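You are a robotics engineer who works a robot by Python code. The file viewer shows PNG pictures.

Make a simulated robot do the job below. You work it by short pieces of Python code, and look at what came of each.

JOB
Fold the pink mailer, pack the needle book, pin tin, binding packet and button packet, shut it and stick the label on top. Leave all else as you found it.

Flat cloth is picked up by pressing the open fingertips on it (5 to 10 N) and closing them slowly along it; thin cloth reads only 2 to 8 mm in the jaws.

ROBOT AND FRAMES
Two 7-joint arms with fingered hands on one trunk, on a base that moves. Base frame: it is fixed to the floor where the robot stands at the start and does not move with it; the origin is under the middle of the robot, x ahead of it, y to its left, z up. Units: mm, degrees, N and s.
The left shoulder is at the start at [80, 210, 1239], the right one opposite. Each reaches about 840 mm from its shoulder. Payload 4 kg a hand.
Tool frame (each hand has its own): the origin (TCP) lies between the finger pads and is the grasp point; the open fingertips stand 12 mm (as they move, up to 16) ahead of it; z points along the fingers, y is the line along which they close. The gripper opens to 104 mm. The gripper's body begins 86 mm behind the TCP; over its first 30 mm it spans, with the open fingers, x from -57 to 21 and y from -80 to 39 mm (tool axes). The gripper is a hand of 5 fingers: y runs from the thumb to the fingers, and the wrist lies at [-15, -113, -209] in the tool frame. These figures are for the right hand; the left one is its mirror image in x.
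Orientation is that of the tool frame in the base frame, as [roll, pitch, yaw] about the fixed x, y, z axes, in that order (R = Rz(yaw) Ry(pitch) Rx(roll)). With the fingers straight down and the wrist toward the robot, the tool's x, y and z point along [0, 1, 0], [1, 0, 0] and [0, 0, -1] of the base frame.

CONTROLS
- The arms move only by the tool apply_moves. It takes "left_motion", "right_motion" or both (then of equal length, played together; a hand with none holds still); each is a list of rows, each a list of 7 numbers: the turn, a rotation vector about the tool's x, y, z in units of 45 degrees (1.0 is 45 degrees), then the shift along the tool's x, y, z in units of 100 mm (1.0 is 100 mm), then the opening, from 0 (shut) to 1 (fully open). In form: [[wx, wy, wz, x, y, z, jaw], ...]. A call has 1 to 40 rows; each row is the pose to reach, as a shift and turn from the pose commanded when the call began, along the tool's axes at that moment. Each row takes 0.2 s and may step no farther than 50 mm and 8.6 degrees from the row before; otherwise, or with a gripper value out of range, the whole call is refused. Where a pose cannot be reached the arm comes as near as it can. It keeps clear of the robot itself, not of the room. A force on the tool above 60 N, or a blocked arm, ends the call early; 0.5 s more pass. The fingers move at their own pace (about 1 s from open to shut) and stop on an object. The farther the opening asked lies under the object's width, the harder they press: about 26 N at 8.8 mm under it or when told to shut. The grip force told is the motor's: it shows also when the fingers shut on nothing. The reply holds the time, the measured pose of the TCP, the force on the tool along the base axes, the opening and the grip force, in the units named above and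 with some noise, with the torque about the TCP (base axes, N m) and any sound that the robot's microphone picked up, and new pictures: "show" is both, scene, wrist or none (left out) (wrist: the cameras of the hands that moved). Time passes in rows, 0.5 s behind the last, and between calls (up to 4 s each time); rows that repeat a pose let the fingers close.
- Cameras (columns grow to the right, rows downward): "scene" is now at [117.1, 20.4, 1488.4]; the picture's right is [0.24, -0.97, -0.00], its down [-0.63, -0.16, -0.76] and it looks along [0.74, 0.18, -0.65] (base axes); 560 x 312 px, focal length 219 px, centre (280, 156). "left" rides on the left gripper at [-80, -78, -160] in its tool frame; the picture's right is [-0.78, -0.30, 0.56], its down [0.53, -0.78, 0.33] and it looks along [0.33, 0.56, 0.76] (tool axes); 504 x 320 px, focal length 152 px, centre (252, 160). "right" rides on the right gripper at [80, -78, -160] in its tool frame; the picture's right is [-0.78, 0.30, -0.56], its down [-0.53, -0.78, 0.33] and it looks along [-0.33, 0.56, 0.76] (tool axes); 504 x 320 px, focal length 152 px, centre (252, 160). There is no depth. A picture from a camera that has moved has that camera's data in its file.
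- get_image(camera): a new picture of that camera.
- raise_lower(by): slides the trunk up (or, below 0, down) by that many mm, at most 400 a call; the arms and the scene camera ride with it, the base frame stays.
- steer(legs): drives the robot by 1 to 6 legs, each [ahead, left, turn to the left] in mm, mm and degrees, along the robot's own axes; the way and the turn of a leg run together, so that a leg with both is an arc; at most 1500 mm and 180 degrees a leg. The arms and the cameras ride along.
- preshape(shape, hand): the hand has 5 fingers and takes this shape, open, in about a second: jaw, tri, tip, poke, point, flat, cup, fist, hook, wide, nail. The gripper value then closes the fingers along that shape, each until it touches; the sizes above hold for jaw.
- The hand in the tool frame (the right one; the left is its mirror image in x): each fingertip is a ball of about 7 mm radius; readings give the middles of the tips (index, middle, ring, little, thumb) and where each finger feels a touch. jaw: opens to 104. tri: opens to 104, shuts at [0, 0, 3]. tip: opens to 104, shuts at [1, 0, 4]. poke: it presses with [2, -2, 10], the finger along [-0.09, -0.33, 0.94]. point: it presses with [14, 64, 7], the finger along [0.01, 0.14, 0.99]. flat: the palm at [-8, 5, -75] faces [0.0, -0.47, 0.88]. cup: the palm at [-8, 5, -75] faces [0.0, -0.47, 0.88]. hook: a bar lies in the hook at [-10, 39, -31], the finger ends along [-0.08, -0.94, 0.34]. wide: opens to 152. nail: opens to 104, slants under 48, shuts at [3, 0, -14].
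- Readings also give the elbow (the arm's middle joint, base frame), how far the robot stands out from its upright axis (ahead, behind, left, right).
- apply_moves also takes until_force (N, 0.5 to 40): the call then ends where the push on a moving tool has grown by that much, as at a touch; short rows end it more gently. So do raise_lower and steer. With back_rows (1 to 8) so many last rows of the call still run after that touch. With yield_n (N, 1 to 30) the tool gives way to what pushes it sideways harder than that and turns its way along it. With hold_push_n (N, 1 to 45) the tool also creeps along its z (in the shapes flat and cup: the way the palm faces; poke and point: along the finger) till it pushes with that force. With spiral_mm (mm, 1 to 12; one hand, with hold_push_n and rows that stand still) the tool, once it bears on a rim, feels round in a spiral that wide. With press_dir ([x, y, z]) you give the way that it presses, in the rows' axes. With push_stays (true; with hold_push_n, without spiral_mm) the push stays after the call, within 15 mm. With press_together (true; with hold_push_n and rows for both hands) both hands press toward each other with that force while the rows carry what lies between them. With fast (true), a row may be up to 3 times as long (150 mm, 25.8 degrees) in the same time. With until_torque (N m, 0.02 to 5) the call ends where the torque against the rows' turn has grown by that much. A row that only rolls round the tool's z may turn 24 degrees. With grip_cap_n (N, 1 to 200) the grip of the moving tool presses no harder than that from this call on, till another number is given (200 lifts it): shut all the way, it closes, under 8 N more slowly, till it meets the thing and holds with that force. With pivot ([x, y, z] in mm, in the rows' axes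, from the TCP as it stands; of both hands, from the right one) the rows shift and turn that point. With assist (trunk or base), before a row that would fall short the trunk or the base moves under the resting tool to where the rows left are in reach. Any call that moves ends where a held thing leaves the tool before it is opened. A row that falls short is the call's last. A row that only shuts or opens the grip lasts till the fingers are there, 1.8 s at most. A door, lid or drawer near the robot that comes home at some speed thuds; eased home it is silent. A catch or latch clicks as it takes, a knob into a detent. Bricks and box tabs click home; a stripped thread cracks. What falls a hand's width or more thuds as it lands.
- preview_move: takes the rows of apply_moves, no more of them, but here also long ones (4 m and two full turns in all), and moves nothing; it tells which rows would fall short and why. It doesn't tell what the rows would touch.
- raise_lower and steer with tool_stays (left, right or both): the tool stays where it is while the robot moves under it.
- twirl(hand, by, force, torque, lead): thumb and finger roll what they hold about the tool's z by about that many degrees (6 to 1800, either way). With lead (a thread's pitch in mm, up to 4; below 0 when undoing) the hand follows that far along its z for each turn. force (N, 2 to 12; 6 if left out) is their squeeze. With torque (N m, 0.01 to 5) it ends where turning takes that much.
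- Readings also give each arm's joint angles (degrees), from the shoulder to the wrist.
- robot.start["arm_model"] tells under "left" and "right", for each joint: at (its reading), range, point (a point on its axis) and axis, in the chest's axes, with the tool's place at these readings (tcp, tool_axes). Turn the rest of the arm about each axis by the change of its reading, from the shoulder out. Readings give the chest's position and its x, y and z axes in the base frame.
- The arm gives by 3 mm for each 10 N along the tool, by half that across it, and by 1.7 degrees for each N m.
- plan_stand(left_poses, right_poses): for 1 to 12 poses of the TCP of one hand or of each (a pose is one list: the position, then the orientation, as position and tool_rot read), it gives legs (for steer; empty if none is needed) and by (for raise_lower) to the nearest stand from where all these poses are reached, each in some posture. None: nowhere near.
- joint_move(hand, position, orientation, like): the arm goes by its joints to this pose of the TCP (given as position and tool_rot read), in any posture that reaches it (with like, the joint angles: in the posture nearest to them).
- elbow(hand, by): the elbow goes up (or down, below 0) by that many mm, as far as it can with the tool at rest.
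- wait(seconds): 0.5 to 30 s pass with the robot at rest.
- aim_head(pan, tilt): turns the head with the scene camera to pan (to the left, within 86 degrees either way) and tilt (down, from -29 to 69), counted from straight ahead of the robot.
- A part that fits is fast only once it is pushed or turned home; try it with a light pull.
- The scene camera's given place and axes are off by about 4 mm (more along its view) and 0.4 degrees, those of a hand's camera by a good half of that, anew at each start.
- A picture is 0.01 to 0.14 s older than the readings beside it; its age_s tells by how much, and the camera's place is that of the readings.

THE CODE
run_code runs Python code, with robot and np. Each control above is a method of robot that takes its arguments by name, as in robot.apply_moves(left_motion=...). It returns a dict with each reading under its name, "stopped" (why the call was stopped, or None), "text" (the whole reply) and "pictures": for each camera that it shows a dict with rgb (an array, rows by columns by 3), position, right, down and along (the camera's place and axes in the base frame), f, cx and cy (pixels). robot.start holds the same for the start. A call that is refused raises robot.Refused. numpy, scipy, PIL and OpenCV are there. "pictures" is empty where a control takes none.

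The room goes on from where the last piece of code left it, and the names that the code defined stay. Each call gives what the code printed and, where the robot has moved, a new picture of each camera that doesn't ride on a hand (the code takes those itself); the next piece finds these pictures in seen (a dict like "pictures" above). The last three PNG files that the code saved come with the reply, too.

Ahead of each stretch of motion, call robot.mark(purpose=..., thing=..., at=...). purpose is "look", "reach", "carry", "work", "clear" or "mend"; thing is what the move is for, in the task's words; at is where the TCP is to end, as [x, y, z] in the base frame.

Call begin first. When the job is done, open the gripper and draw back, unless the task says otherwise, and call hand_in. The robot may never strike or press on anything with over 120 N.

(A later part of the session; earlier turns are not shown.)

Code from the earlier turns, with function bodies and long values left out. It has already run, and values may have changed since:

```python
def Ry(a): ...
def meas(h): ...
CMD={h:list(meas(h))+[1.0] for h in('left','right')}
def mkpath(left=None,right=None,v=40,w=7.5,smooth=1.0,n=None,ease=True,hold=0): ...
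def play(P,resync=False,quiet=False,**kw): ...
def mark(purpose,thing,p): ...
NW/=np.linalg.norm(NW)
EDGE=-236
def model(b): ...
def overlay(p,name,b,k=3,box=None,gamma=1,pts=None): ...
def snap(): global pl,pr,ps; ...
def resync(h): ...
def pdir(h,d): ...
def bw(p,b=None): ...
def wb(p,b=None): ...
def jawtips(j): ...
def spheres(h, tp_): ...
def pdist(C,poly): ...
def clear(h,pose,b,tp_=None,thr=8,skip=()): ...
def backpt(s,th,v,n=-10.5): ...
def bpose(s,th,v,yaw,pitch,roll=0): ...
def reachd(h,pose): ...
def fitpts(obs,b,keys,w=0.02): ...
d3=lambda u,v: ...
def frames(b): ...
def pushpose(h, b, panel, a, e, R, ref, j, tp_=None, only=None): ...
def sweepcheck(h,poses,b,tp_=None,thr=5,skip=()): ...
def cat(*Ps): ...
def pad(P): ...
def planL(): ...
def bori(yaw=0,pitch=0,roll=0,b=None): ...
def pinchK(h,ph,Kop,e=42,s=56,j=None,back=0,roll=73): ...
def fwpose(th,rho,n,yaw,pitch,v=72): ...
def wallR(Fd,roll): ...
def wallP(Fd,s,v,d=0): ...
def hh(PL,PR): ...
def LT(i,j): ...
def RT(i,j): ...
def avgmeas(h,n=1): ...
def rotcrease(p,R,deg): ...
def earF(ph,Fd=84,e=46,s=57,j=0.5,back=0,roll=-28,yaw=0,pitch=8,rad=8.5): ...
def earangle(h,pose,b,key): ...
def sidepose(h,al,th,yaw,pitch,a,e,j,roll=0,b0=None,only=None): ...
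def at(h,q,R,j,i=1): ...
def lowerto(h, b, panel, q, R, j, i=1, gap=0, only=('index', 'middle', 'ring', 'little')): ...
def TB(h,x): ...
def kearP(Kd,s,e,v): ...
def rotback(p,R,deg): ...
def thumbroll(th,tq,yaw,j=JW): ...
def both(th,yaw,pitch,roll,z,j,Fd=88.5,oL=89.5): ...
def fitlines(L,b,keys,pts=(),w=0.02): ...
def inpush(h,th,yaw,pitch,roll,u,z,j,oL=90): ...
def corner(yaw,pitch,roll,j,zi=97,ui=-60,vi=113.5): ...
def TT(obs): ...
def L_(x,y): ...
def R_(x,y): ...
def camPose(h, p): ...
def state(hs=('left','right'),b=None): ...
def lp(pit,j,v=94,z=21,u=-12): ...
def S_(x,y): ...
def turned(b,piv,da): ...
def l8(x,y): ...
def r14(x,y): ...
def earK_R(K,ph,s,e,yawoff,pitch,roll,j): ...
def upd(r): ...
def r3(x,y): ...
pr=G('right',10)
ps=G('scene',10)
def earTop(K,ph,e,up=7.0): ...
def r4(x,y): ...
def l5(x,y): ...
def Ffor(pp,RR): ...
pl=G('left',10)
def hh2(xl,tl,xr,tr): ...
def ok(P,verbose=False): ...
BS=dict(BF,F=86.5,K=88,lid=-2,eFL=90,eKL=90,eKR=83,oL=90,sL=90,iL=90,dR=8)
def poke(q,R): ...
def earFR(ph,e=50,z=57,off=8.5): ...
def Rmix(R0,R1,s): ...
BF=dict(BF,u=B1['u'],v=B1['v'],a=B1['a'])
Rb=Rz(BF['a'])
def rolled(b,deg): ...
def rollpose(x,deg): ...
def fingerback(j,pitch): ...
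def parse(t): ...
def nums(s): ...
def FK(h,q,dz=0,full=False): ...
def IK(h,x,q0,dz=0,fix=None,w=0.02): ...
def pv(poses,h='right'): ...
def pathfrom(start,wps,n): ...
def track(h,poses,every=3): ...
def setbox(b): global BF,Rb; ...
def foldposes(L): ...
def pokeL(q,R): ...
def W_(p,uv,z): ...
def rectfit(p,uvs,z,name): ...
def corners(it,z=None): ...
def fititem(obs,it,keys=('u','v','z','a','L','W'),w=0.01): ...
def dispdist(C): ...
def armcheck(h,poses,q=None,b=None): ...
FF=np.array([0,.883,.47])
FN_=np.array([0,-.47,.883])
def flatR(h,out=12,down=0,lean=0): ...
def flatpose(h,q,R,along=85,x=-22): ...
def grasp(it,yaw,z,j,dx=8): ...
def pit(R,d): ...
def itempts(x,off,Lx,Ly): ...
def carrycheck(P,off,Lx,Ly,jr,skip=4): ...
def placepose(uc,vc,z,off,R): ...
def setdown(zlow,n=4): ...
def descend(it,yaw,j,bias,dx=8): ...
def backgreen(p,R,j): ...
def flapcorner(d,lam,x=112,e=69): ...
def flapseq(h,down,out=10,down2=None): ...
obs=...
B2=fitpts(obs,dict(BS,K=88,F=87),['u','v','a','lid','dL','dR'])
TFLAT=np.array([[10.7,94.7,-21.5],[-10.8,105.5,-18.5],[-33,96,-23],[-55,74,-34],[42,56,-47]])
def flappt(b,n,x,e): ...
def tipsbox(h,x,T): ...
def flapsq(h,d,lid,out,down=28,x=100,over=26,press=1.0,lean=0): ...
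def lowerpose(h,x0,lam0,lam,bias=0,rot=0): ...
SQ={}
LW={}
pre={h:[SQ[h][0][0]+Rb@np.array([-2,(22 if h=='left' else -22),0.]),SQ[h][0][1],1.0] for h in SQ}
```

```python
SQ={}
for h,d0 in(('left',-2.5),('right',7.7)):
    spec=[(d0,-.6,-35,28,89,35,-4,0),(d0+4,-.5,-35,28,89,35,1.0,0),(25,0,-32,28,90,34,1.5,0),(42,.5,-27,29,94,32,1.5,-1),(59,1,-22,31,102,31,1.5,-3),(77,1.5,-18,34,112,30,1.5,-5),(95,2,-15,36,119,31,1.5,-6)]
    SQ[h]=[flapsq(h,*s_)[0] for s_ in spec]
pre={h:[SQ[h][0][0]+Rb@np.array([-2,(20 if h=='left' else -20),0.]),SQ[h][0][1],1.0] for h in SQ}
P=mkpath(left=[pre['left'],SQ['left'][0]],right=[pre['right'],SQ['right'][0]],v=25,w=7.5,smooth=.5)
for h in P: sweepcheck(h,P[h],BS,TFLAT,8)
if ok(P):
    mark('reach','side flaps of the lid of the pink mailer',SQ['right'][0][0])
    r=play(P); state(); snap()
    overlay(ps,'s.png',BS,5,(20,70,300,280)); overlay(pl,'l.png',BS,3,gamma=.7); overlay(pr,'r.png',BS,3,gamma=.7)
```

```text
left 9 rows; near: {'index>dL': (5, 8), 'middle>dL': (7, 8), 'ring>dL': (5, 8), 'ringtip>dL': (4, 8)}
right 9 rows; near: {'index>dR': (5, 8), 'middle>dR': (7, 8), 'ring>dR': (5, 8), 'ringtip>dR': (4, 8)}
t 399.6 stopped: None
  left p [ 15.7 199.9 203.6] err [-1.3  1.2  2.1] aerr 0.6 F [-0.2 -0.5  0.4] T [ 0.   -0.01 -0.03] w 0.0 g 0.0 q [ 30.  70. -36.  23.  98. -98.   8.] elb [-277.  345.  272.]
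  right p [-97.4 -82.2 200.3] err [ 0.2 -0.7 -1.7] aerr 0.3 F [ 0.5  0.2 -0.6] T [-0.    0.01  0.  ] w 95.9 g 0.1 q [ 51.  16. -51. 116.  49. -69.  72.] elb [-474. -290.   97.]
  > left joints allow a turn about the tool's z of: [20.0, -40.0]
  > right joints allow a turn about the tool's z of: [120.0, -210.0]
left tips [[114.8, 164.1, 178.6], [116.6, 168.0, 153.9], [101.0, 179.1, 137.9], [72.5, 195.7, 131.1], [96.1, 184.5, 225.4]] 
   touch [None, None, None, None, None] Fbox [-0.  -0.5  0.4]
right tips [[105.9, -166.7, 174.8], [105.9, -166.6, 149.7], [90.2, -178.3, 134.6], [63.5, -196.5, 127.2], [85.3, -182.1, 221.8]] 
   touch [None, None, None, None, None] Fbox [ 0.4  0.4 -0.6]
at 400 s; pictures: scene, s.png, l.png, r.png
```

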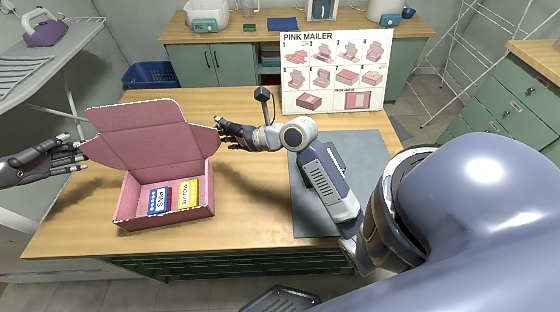

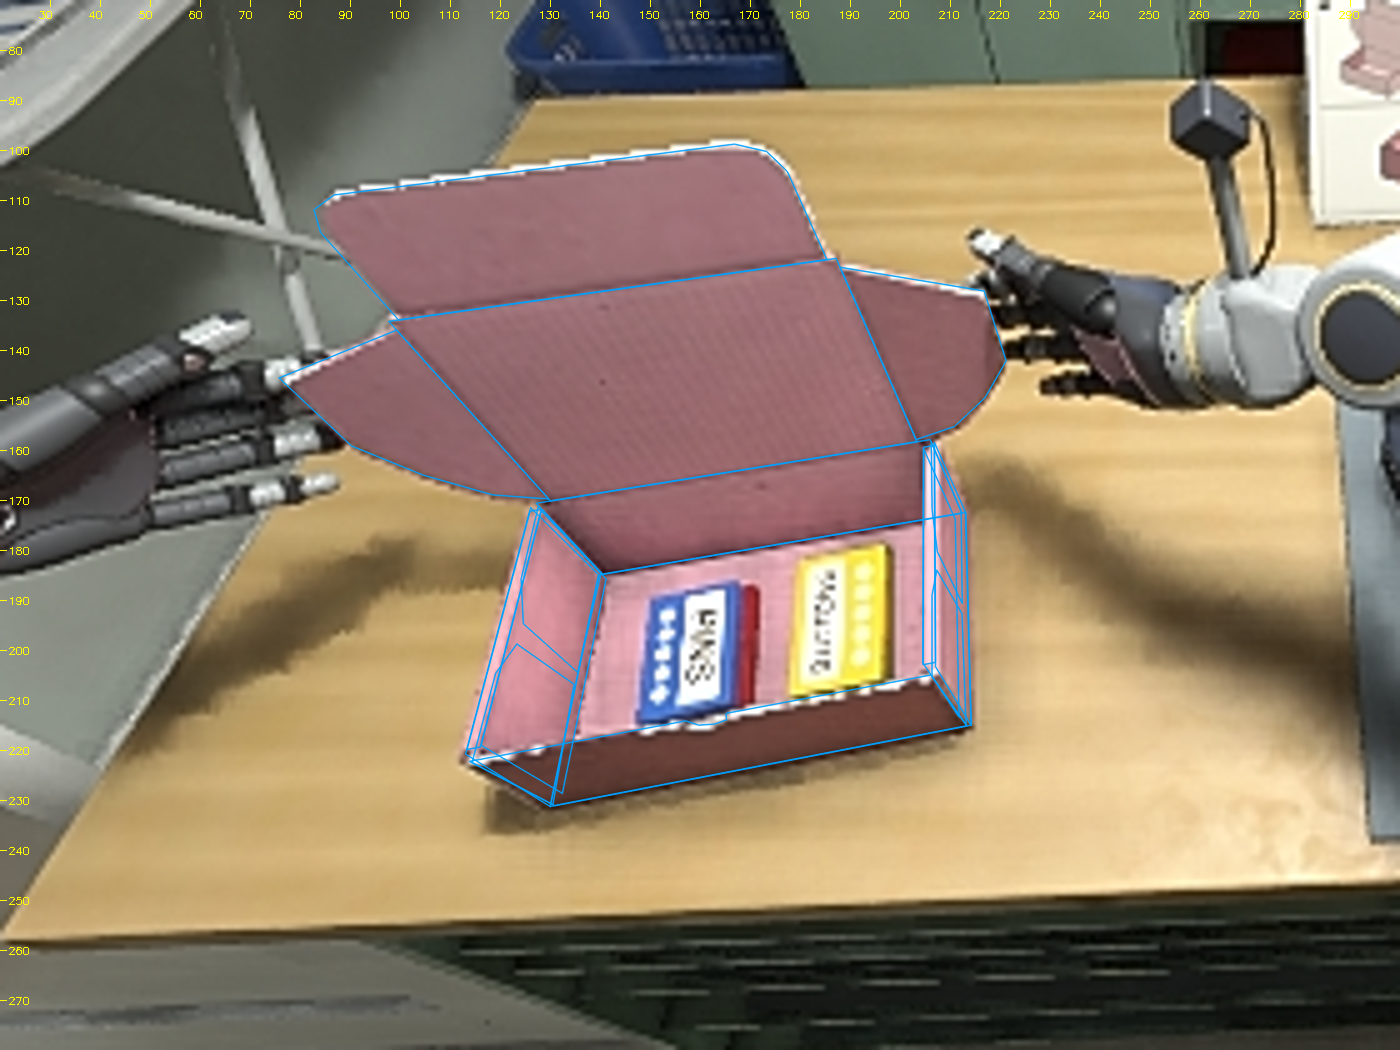

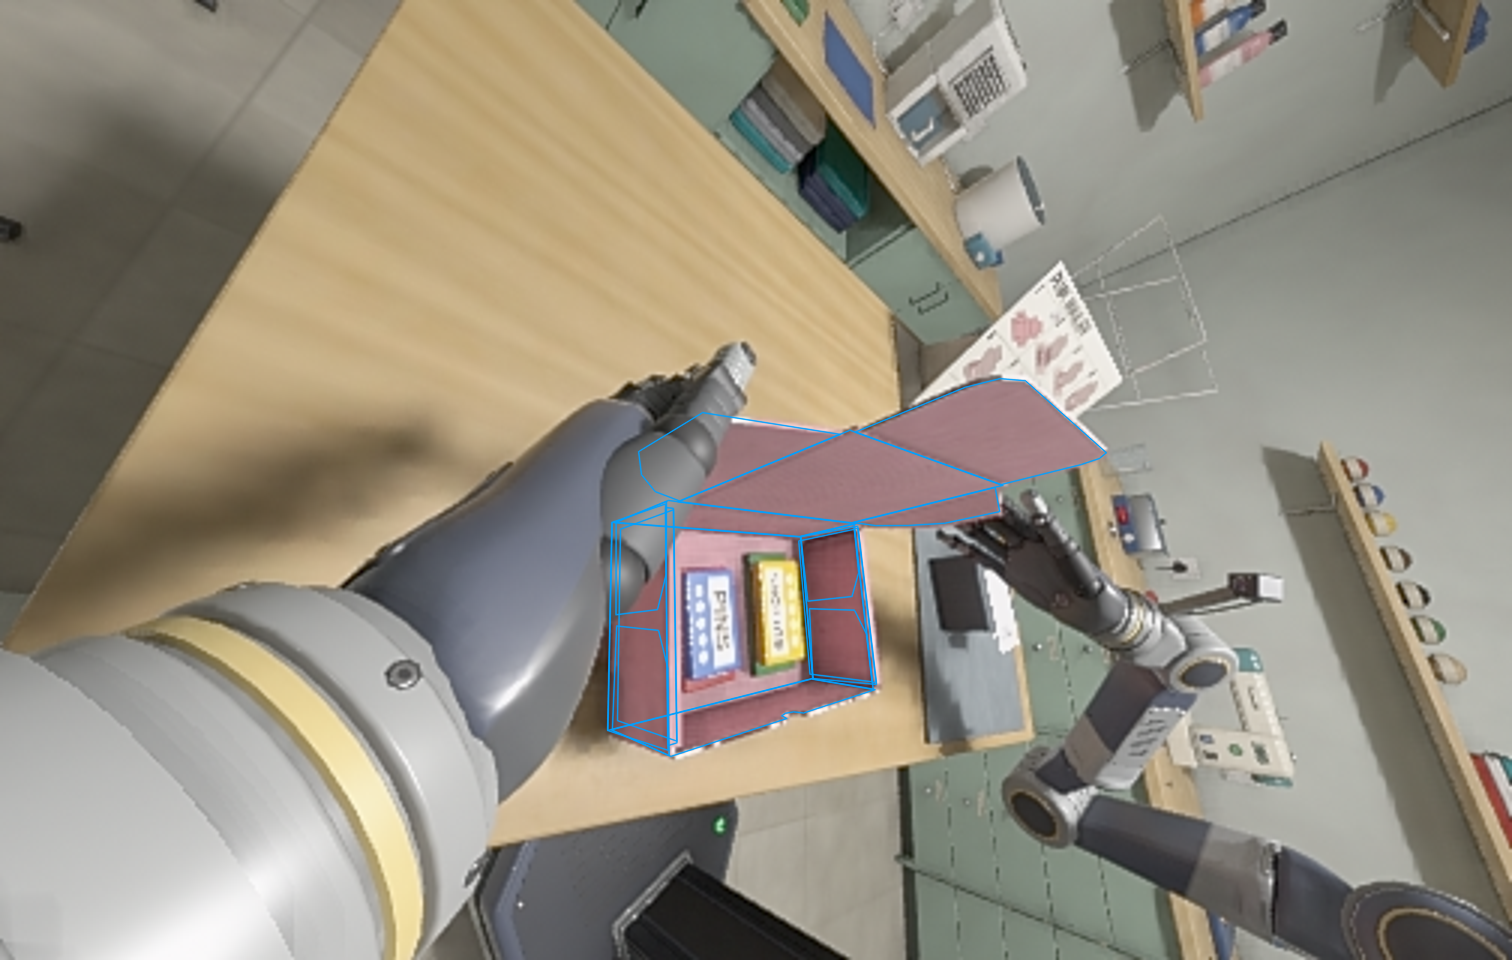

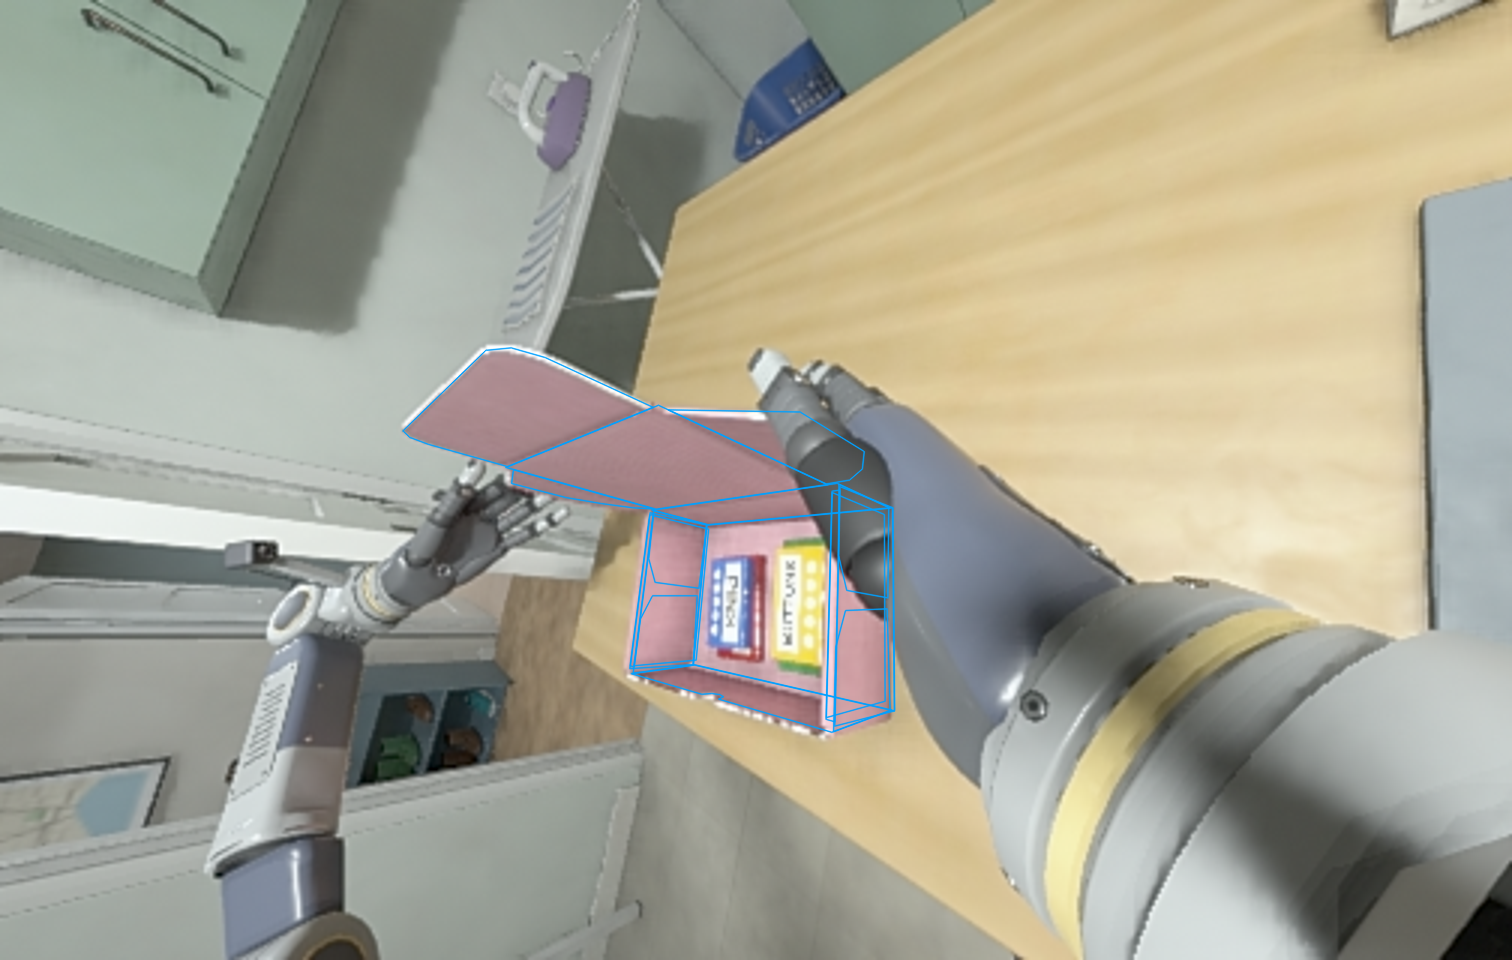

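```python
P=mkpath(left=SQ['left'][1:4],right=SQ['right'][1:4],v=11,w=4,smooth=.5)
print(len(P['left']))
if ok(P):
    mark('work','side flaps of the lid of the pink mailer',SQ['right'][-1][0])
    r=play(P); state(); snap(); b=dict(BS,dL=42,dR=42,lid=.5)
    overlay(ps,'s.png',b,5,(20,70,300,280)); overlay(pl,'l.png',b,4,(120,60,420,280),gamma=.7); overlay(pr,'r.png',b,4,(90,60,390,280),gamma=.7)
```

```text
7
t 401.5 stopped: None
  left p [-39.1 189.5 209.7] err [ 0.5  0.9 -1.2] aerr 0.6 F [ 1.9  0.3 -0.5] T [0.02 0.04 0.  ] w 0.0 g 0.1 q [ 46.  54. -39.  62.  96. -92.  30.] elb [-354.  369.  196.]
  right p [-122.2  -42.   210. ] err [ 1.1  0.3 -0.9] aerr 0.3 F [-0.2 -1.1 -0.1] T [-0.01  0.01 -0.04] w 95.9 g 0.0 q [ 45.   6. -56. 126.  26. -67.  87.] elb [-504. -255.   87.]
  > left_touch: [-, -, [33.6, 71.9, -40.8], [51.5, 77.5, -32.2], -]
  > right_touch: [-, -, [-32.1, 71.1, -40.9], -, -]
  > left joints allow a turn about the tool's z of: [80.0, -80.0]
  > right joints allow a turn about the tool's z of: [100.0, -230.0]
left tips [[66.6, 153.1, 182.7], [64.4, 153.1, 158.0], [47.4, 161.4, 142.9], [16.5, 174.4, 135.1], [43.1, 166.8, 229.9]] 
   touch [None, None, [23.6, 176.1, 156.7], [20.7, 171.8, 136.7], None] Fbox [ 1.7  0.9 -0.5]
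right tips [[65.1, -150.7, 181.8], [64.4, -150.2, 156.7], [47.0, -158.7, 143.0], [17.6, -173.3, 135.1], [43.7, -163.5, 229.1]] 
   touch [None, None, [24.3, -173.5, 157.9], None, None] Fbox [ 0.2 -1.2 -0.1]
at 401 s; pictures: scene, s.png, l.png, r.png
```

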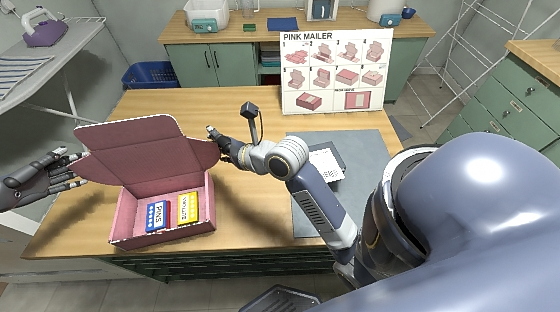

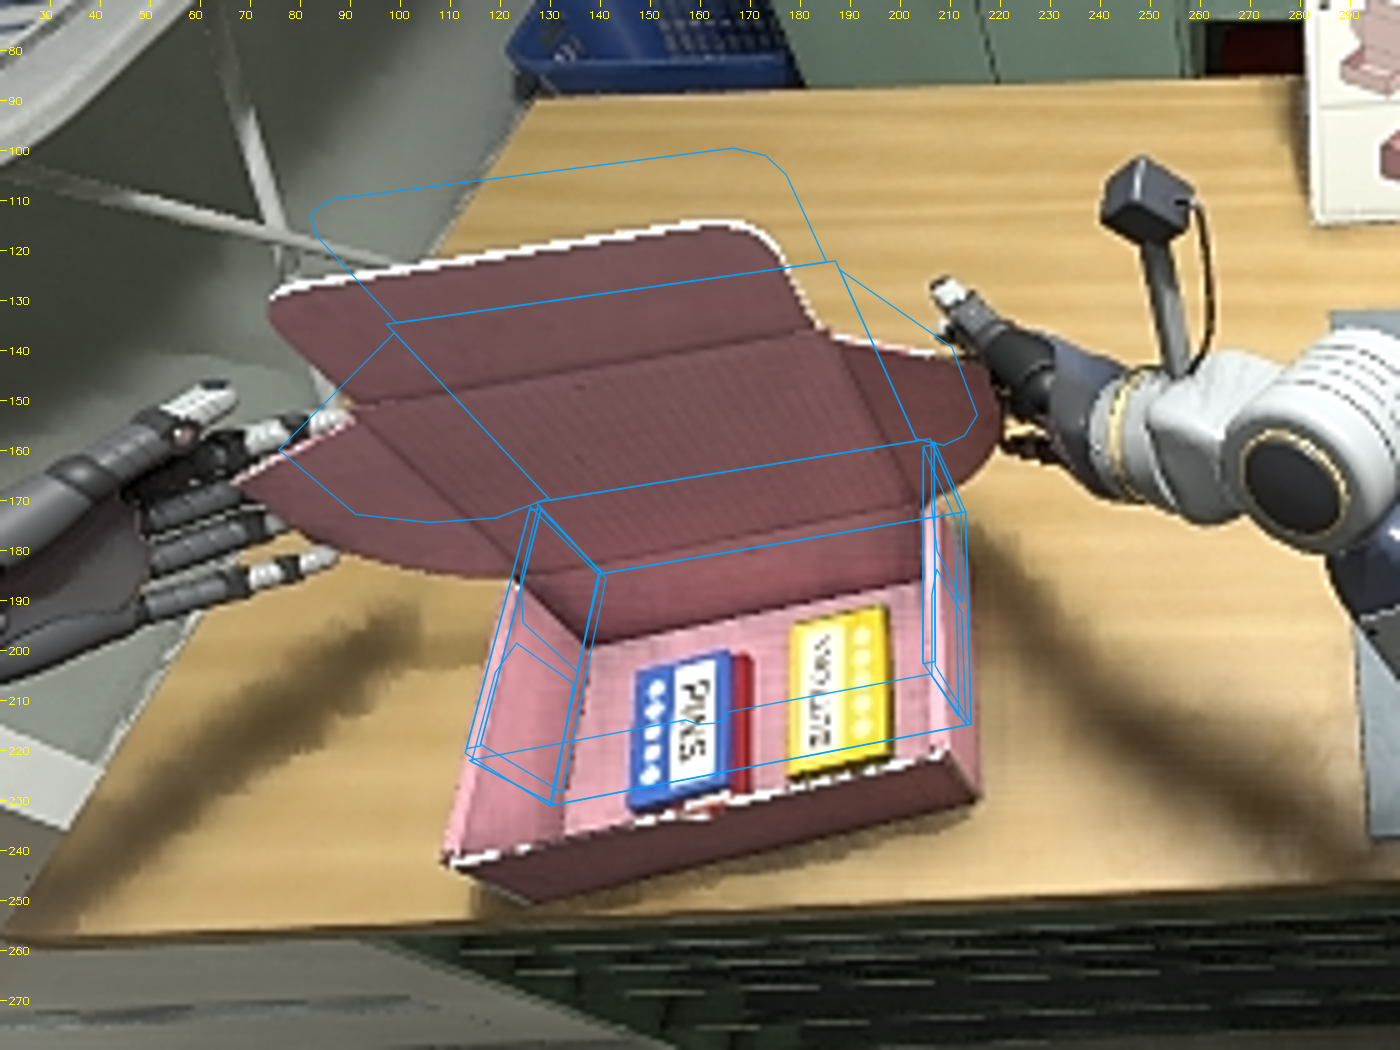

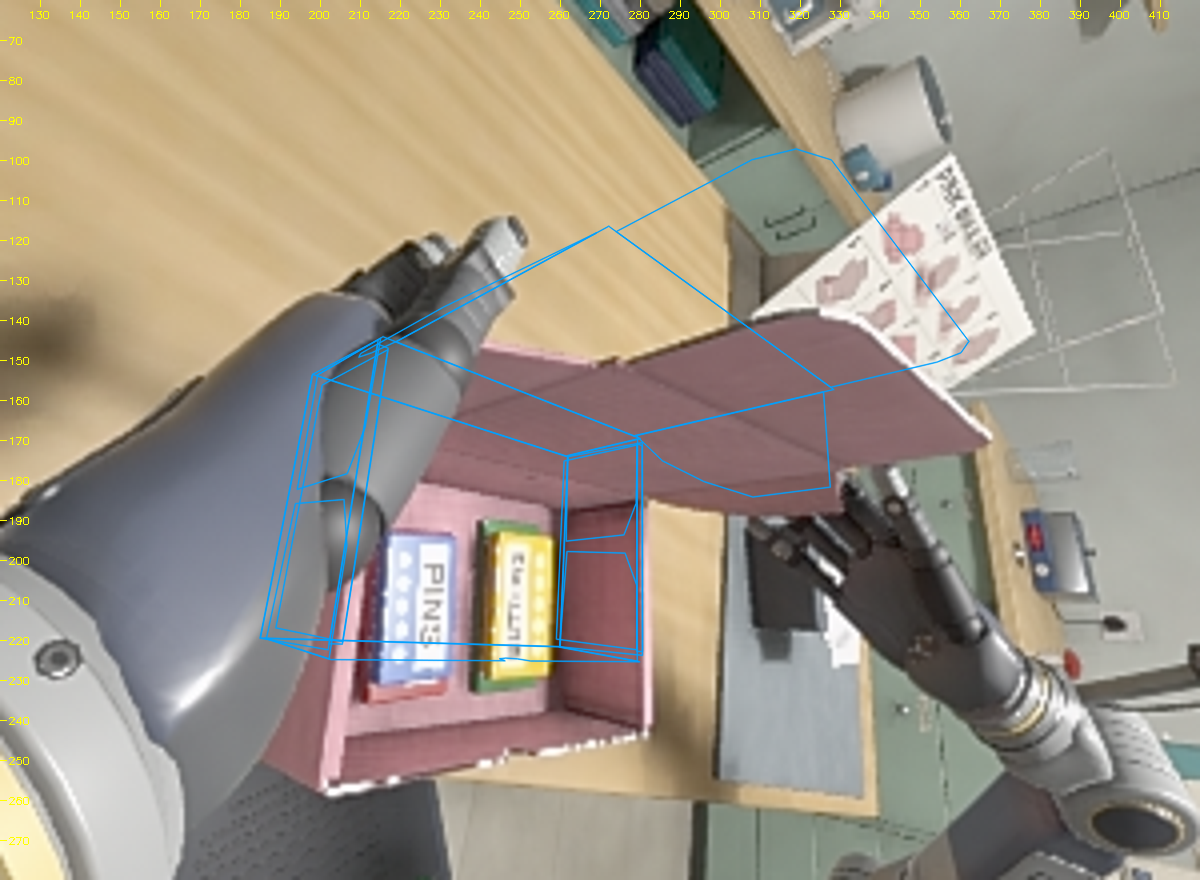

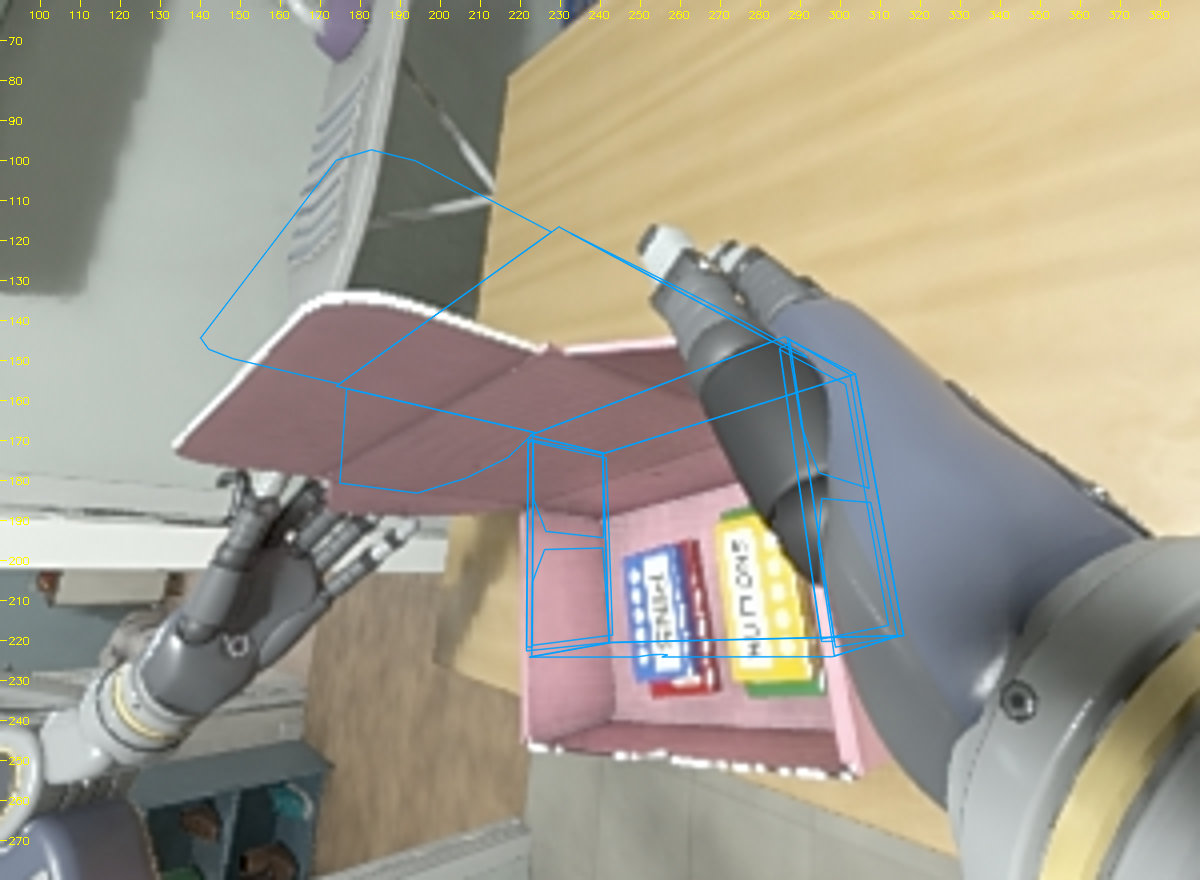

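```python
obs=[(ps,'dL',2,(66.5,166.5)),(ps,'lid',2,(90,151)),(ps,'lid',1,(185,136)),(ps,'lid',3,(124.5,185.7)),(ps,'front',2,(109.3,242)),(ps,'bottom',0,(216.5,229.5)),(ps,'bottom',3,(125.5,250.5)),(ps,'front',8,(209.5,220.5)),
 (pl,'dR',2,(330.7,187.7)),(pl,'lid',2,(273,150.5)),(pl,'front',2,(202,258)),(pl,'front',8,(282,243.5)),(pl,'lid',0,(280,185)),
 (pr,'dL',2,(172.7,187.3)),(pr,'lid',1,(227,147)),(pr,'lid',3,(223,188)),(pr,'front',2,(222,246)),(pr,'front',8,(304,254))]
B2=fitpts(obs,dict(BS,u=-100,v=80,dL=12,dR=12),['u','v','a','lid','dL','dR','F','K'])
B3=fitpts(obs,B2,['u','v','z','ry','a','lid','dL','dR','F','K'])
overlay(ps,'s.png',B2,5,(20,70,300,280)); overlay(pl,'l.png',B2,4,(120,60,420,280),gamma=.7); overlay(pr,'r.png',B2,4,(90,60,390,280),gamma=.7)
state(b=B2); print((model(B2)['bottom']@NW-EDGE).round())
```

```text
{'u': -103.9, 'v': 79.0, 'a': -18.3, 'lid': -2.4, 'dL': 2.0, 'dR': 9.4, 'F': 88.1, 'K': 90.5} res [-0.9 -0.3 -0.   1.3  0.9  0.2  1.3  0.7  1.   0.4 -0.4  0.5  2.  -0.1
 -1.6  0.2 -0.5  0.  -1.7 -0.1 -2.2  0.2 -1.2  0.3 -1.7  0.3 -0.6 -0.1
  2.8 -0.4  0.9 -1.4  1.1 -0.4  0.6 -0.8]
{'u': -105.2, 'v': 78.7, 'z': 4.8, 'ry': 0.6, 'a': -18.3, 'lid': -2.1, 'dL': 1.9, 'dR': 8.6, 'F': 88.5, 'K': 90.9} res [-1.5 -0.7 -0.6  0.9  0.9 -0.3  1.   0.5  0.3 -0.2 -0.5  0.4  1.3 -0.2
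 -1.8 -0.5  0.6 -0.1  0.1  0.2 -0.6  0.6  0.3  0.5 -0.9  0.6 -1.5  0.1
  1.8 -0.5  0.4 -1.2 -0.1 -0.2 -0.1 -0.3]
left tips [[121.5, 151.8, 182.7], [119.2, 151.9, 158.0], [102.5, 160.7, 142.9], [72.0, 174.7, 135.1], [98.3, 166.2, 229.9]] 
   touch [None, None, [79.2, 176.1, 156.7], [76.1, 171.8, 136.7], None] Fbox [ 1.7  0.9 -0.5]
right tips [[111.2, -151.7, 181.8], [110.5, -151.3, 156.7], [92.9, -159.3, 143.0], [63.0, -173.0, 135.1], [89.4, -163.9, 229.1]] 
   touch [None, None, [69.8, -173.4, 157.9], None, None] Fbox [ 0.1 -1.2 -0.1]
[ 53. 204. 161.  10.]
at 401 s; pictures: s.png, l.png, r.png
```

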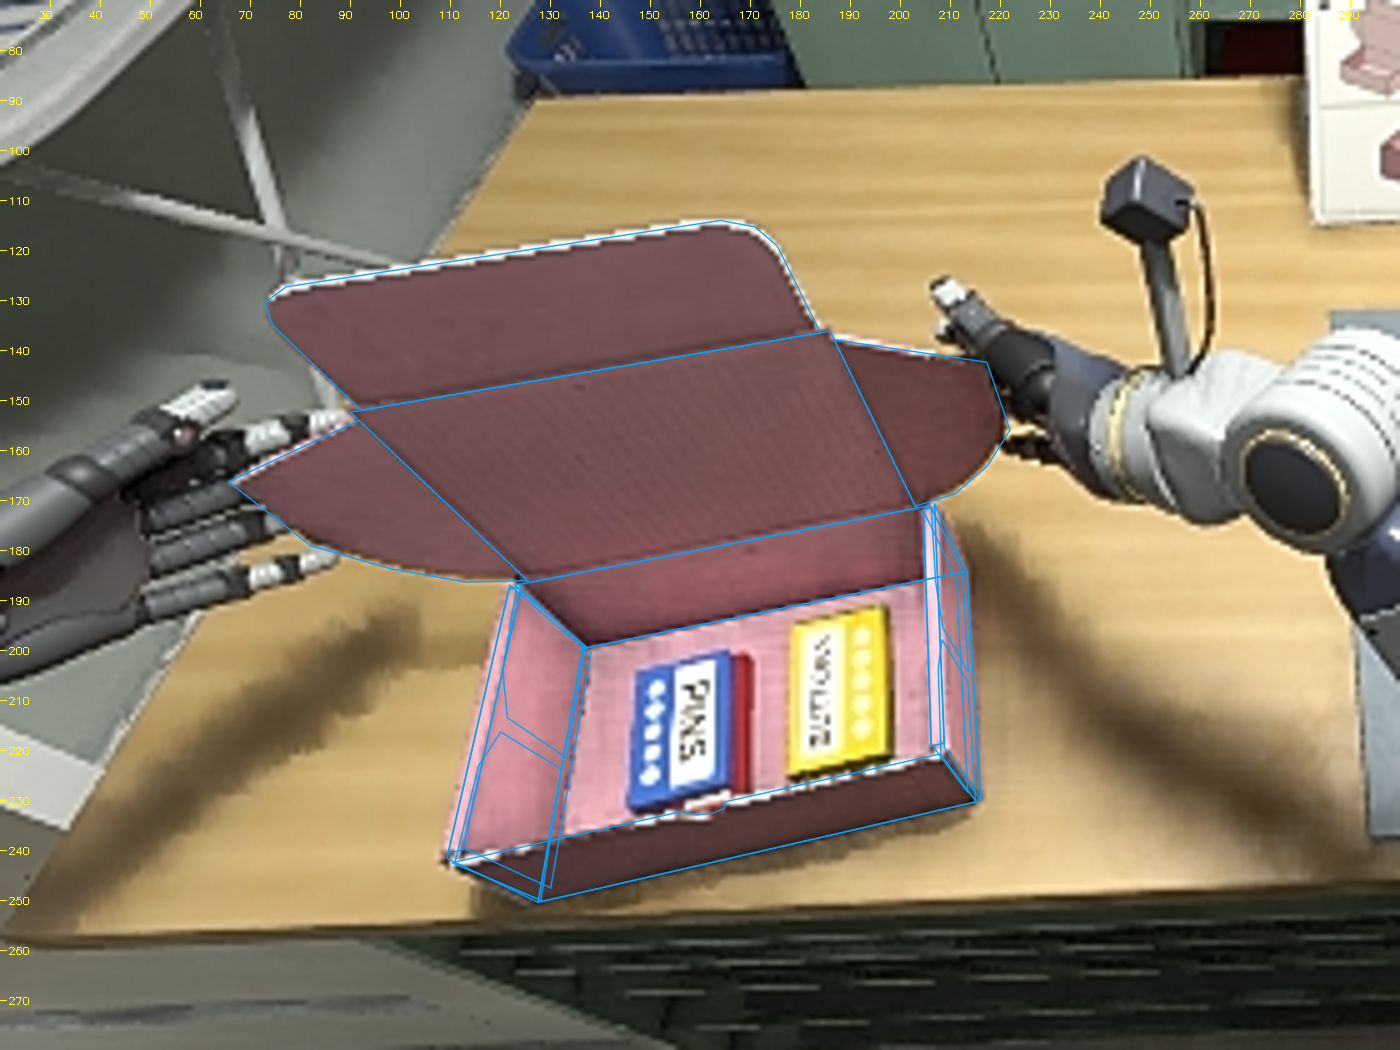

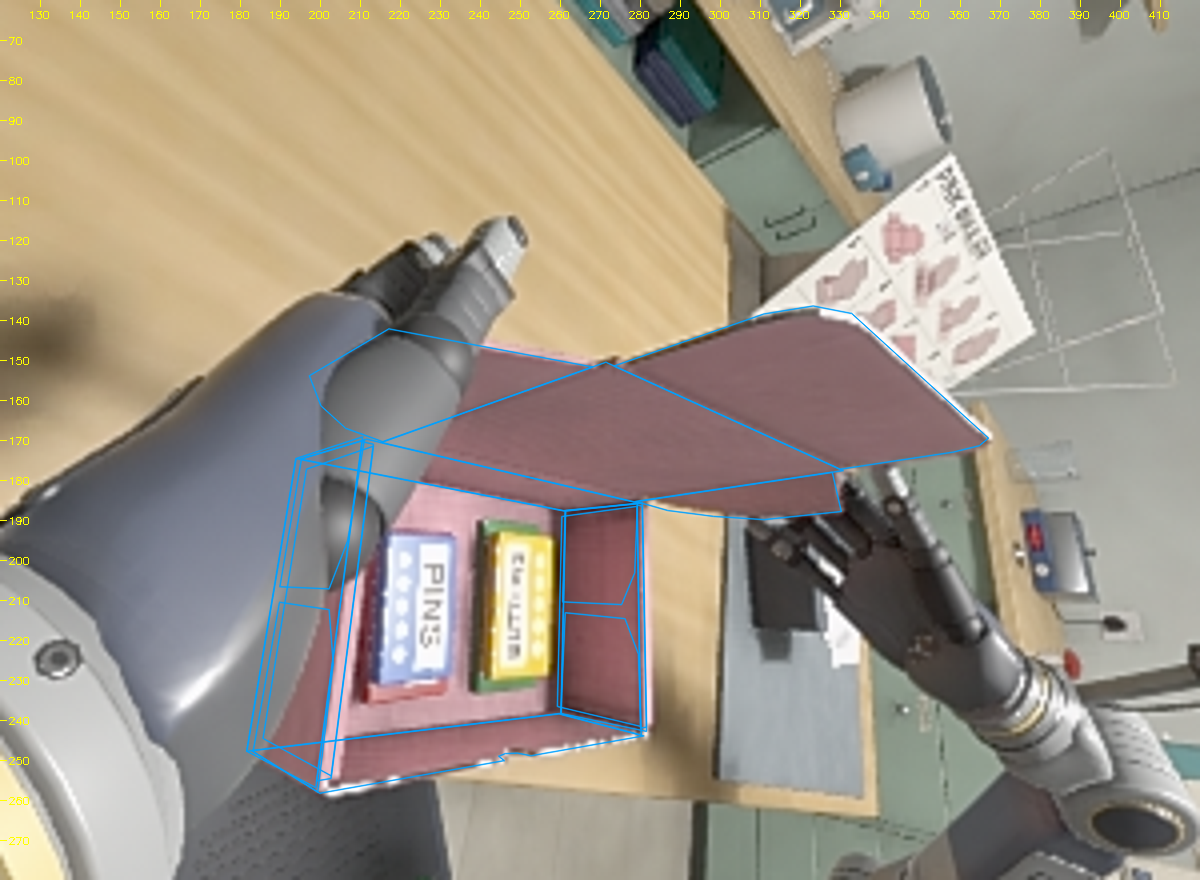

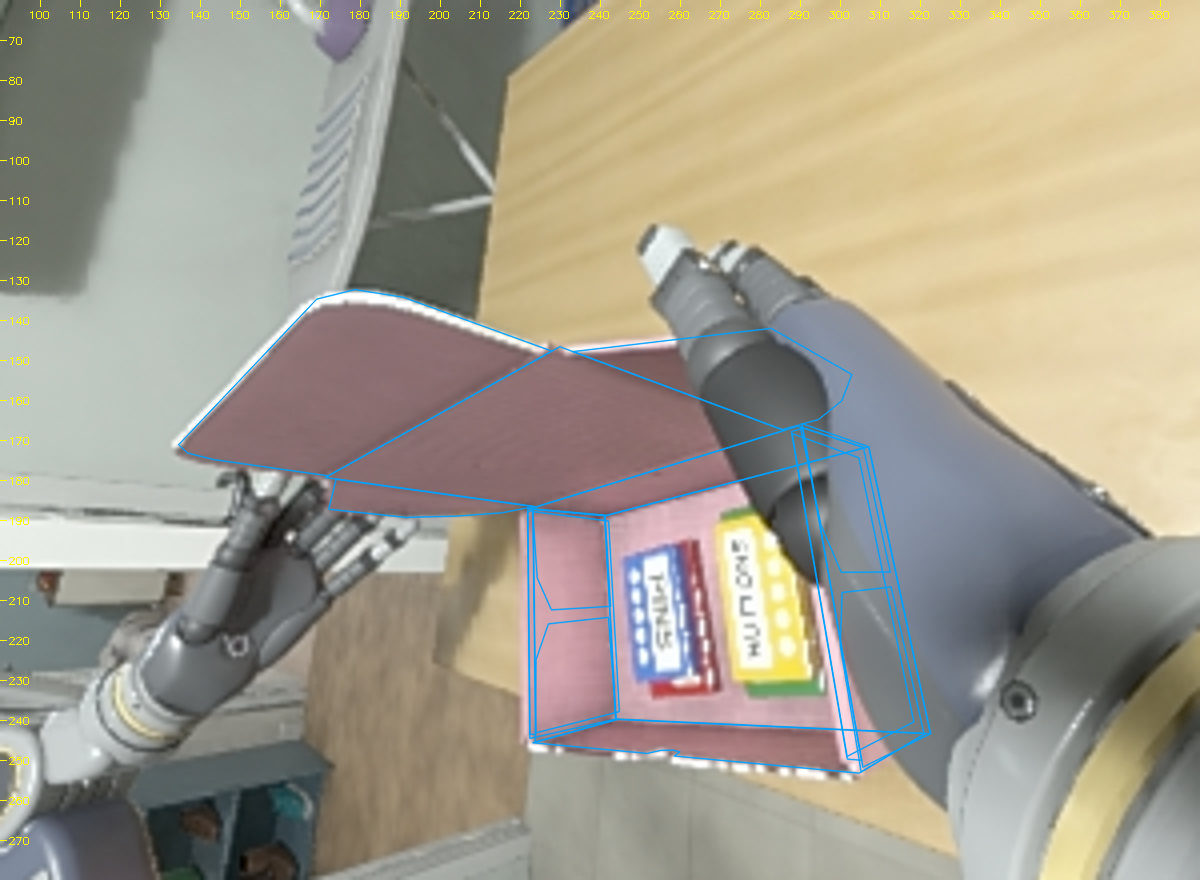

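```python
setbox(B2); BS.update(K=89,F=87.5,lid=-1,dL=2,dR=9.4)
for h,d in(('left',2),('right',9.4)):
    for ov in(40,44,48):
        x,b,c=flapsq(h,d,-1,-27,29,94,ov,0,-1); print(h,ov,c,(wb(x[0],BF)-wb(CMD[h][0],BF)).round(1),(wb(x[0],BF)-wb(meas(h)[0],BF)).round(1))
```

```text
left 40 ring [-4.5 13.2 -5. ] [-4.7 12.2 -3.8]
left 44 ring [-1.8 10.7 -6.9] [-2.   9.8 -5.7]
left 48 ring [ 1.1  8.7 -8.9] [ 0.9  7.7 -7.6]
right 40 ring [ -6.2 -15.4  -4.7] [ -7.2 -16.   -3.8]
right 44 ring [ -3.6 -13.   -6.6] [ -4.5 -13.5  -5.7]
right 48 ring [ -0.7 -10.9  -8.5] [ -1.6 -11.5  -7.6]
at 401 s; pictures: none, as the robot has not moved
```

```python
snap()
overlay(ps,'s.png',BS,k=3); overlay(pl,'l.png',BS,k=3); overlay(pr,'r.png',BS,k=3)
```

```text
at 401 s; pictures: s.png, l.png, r.png
```

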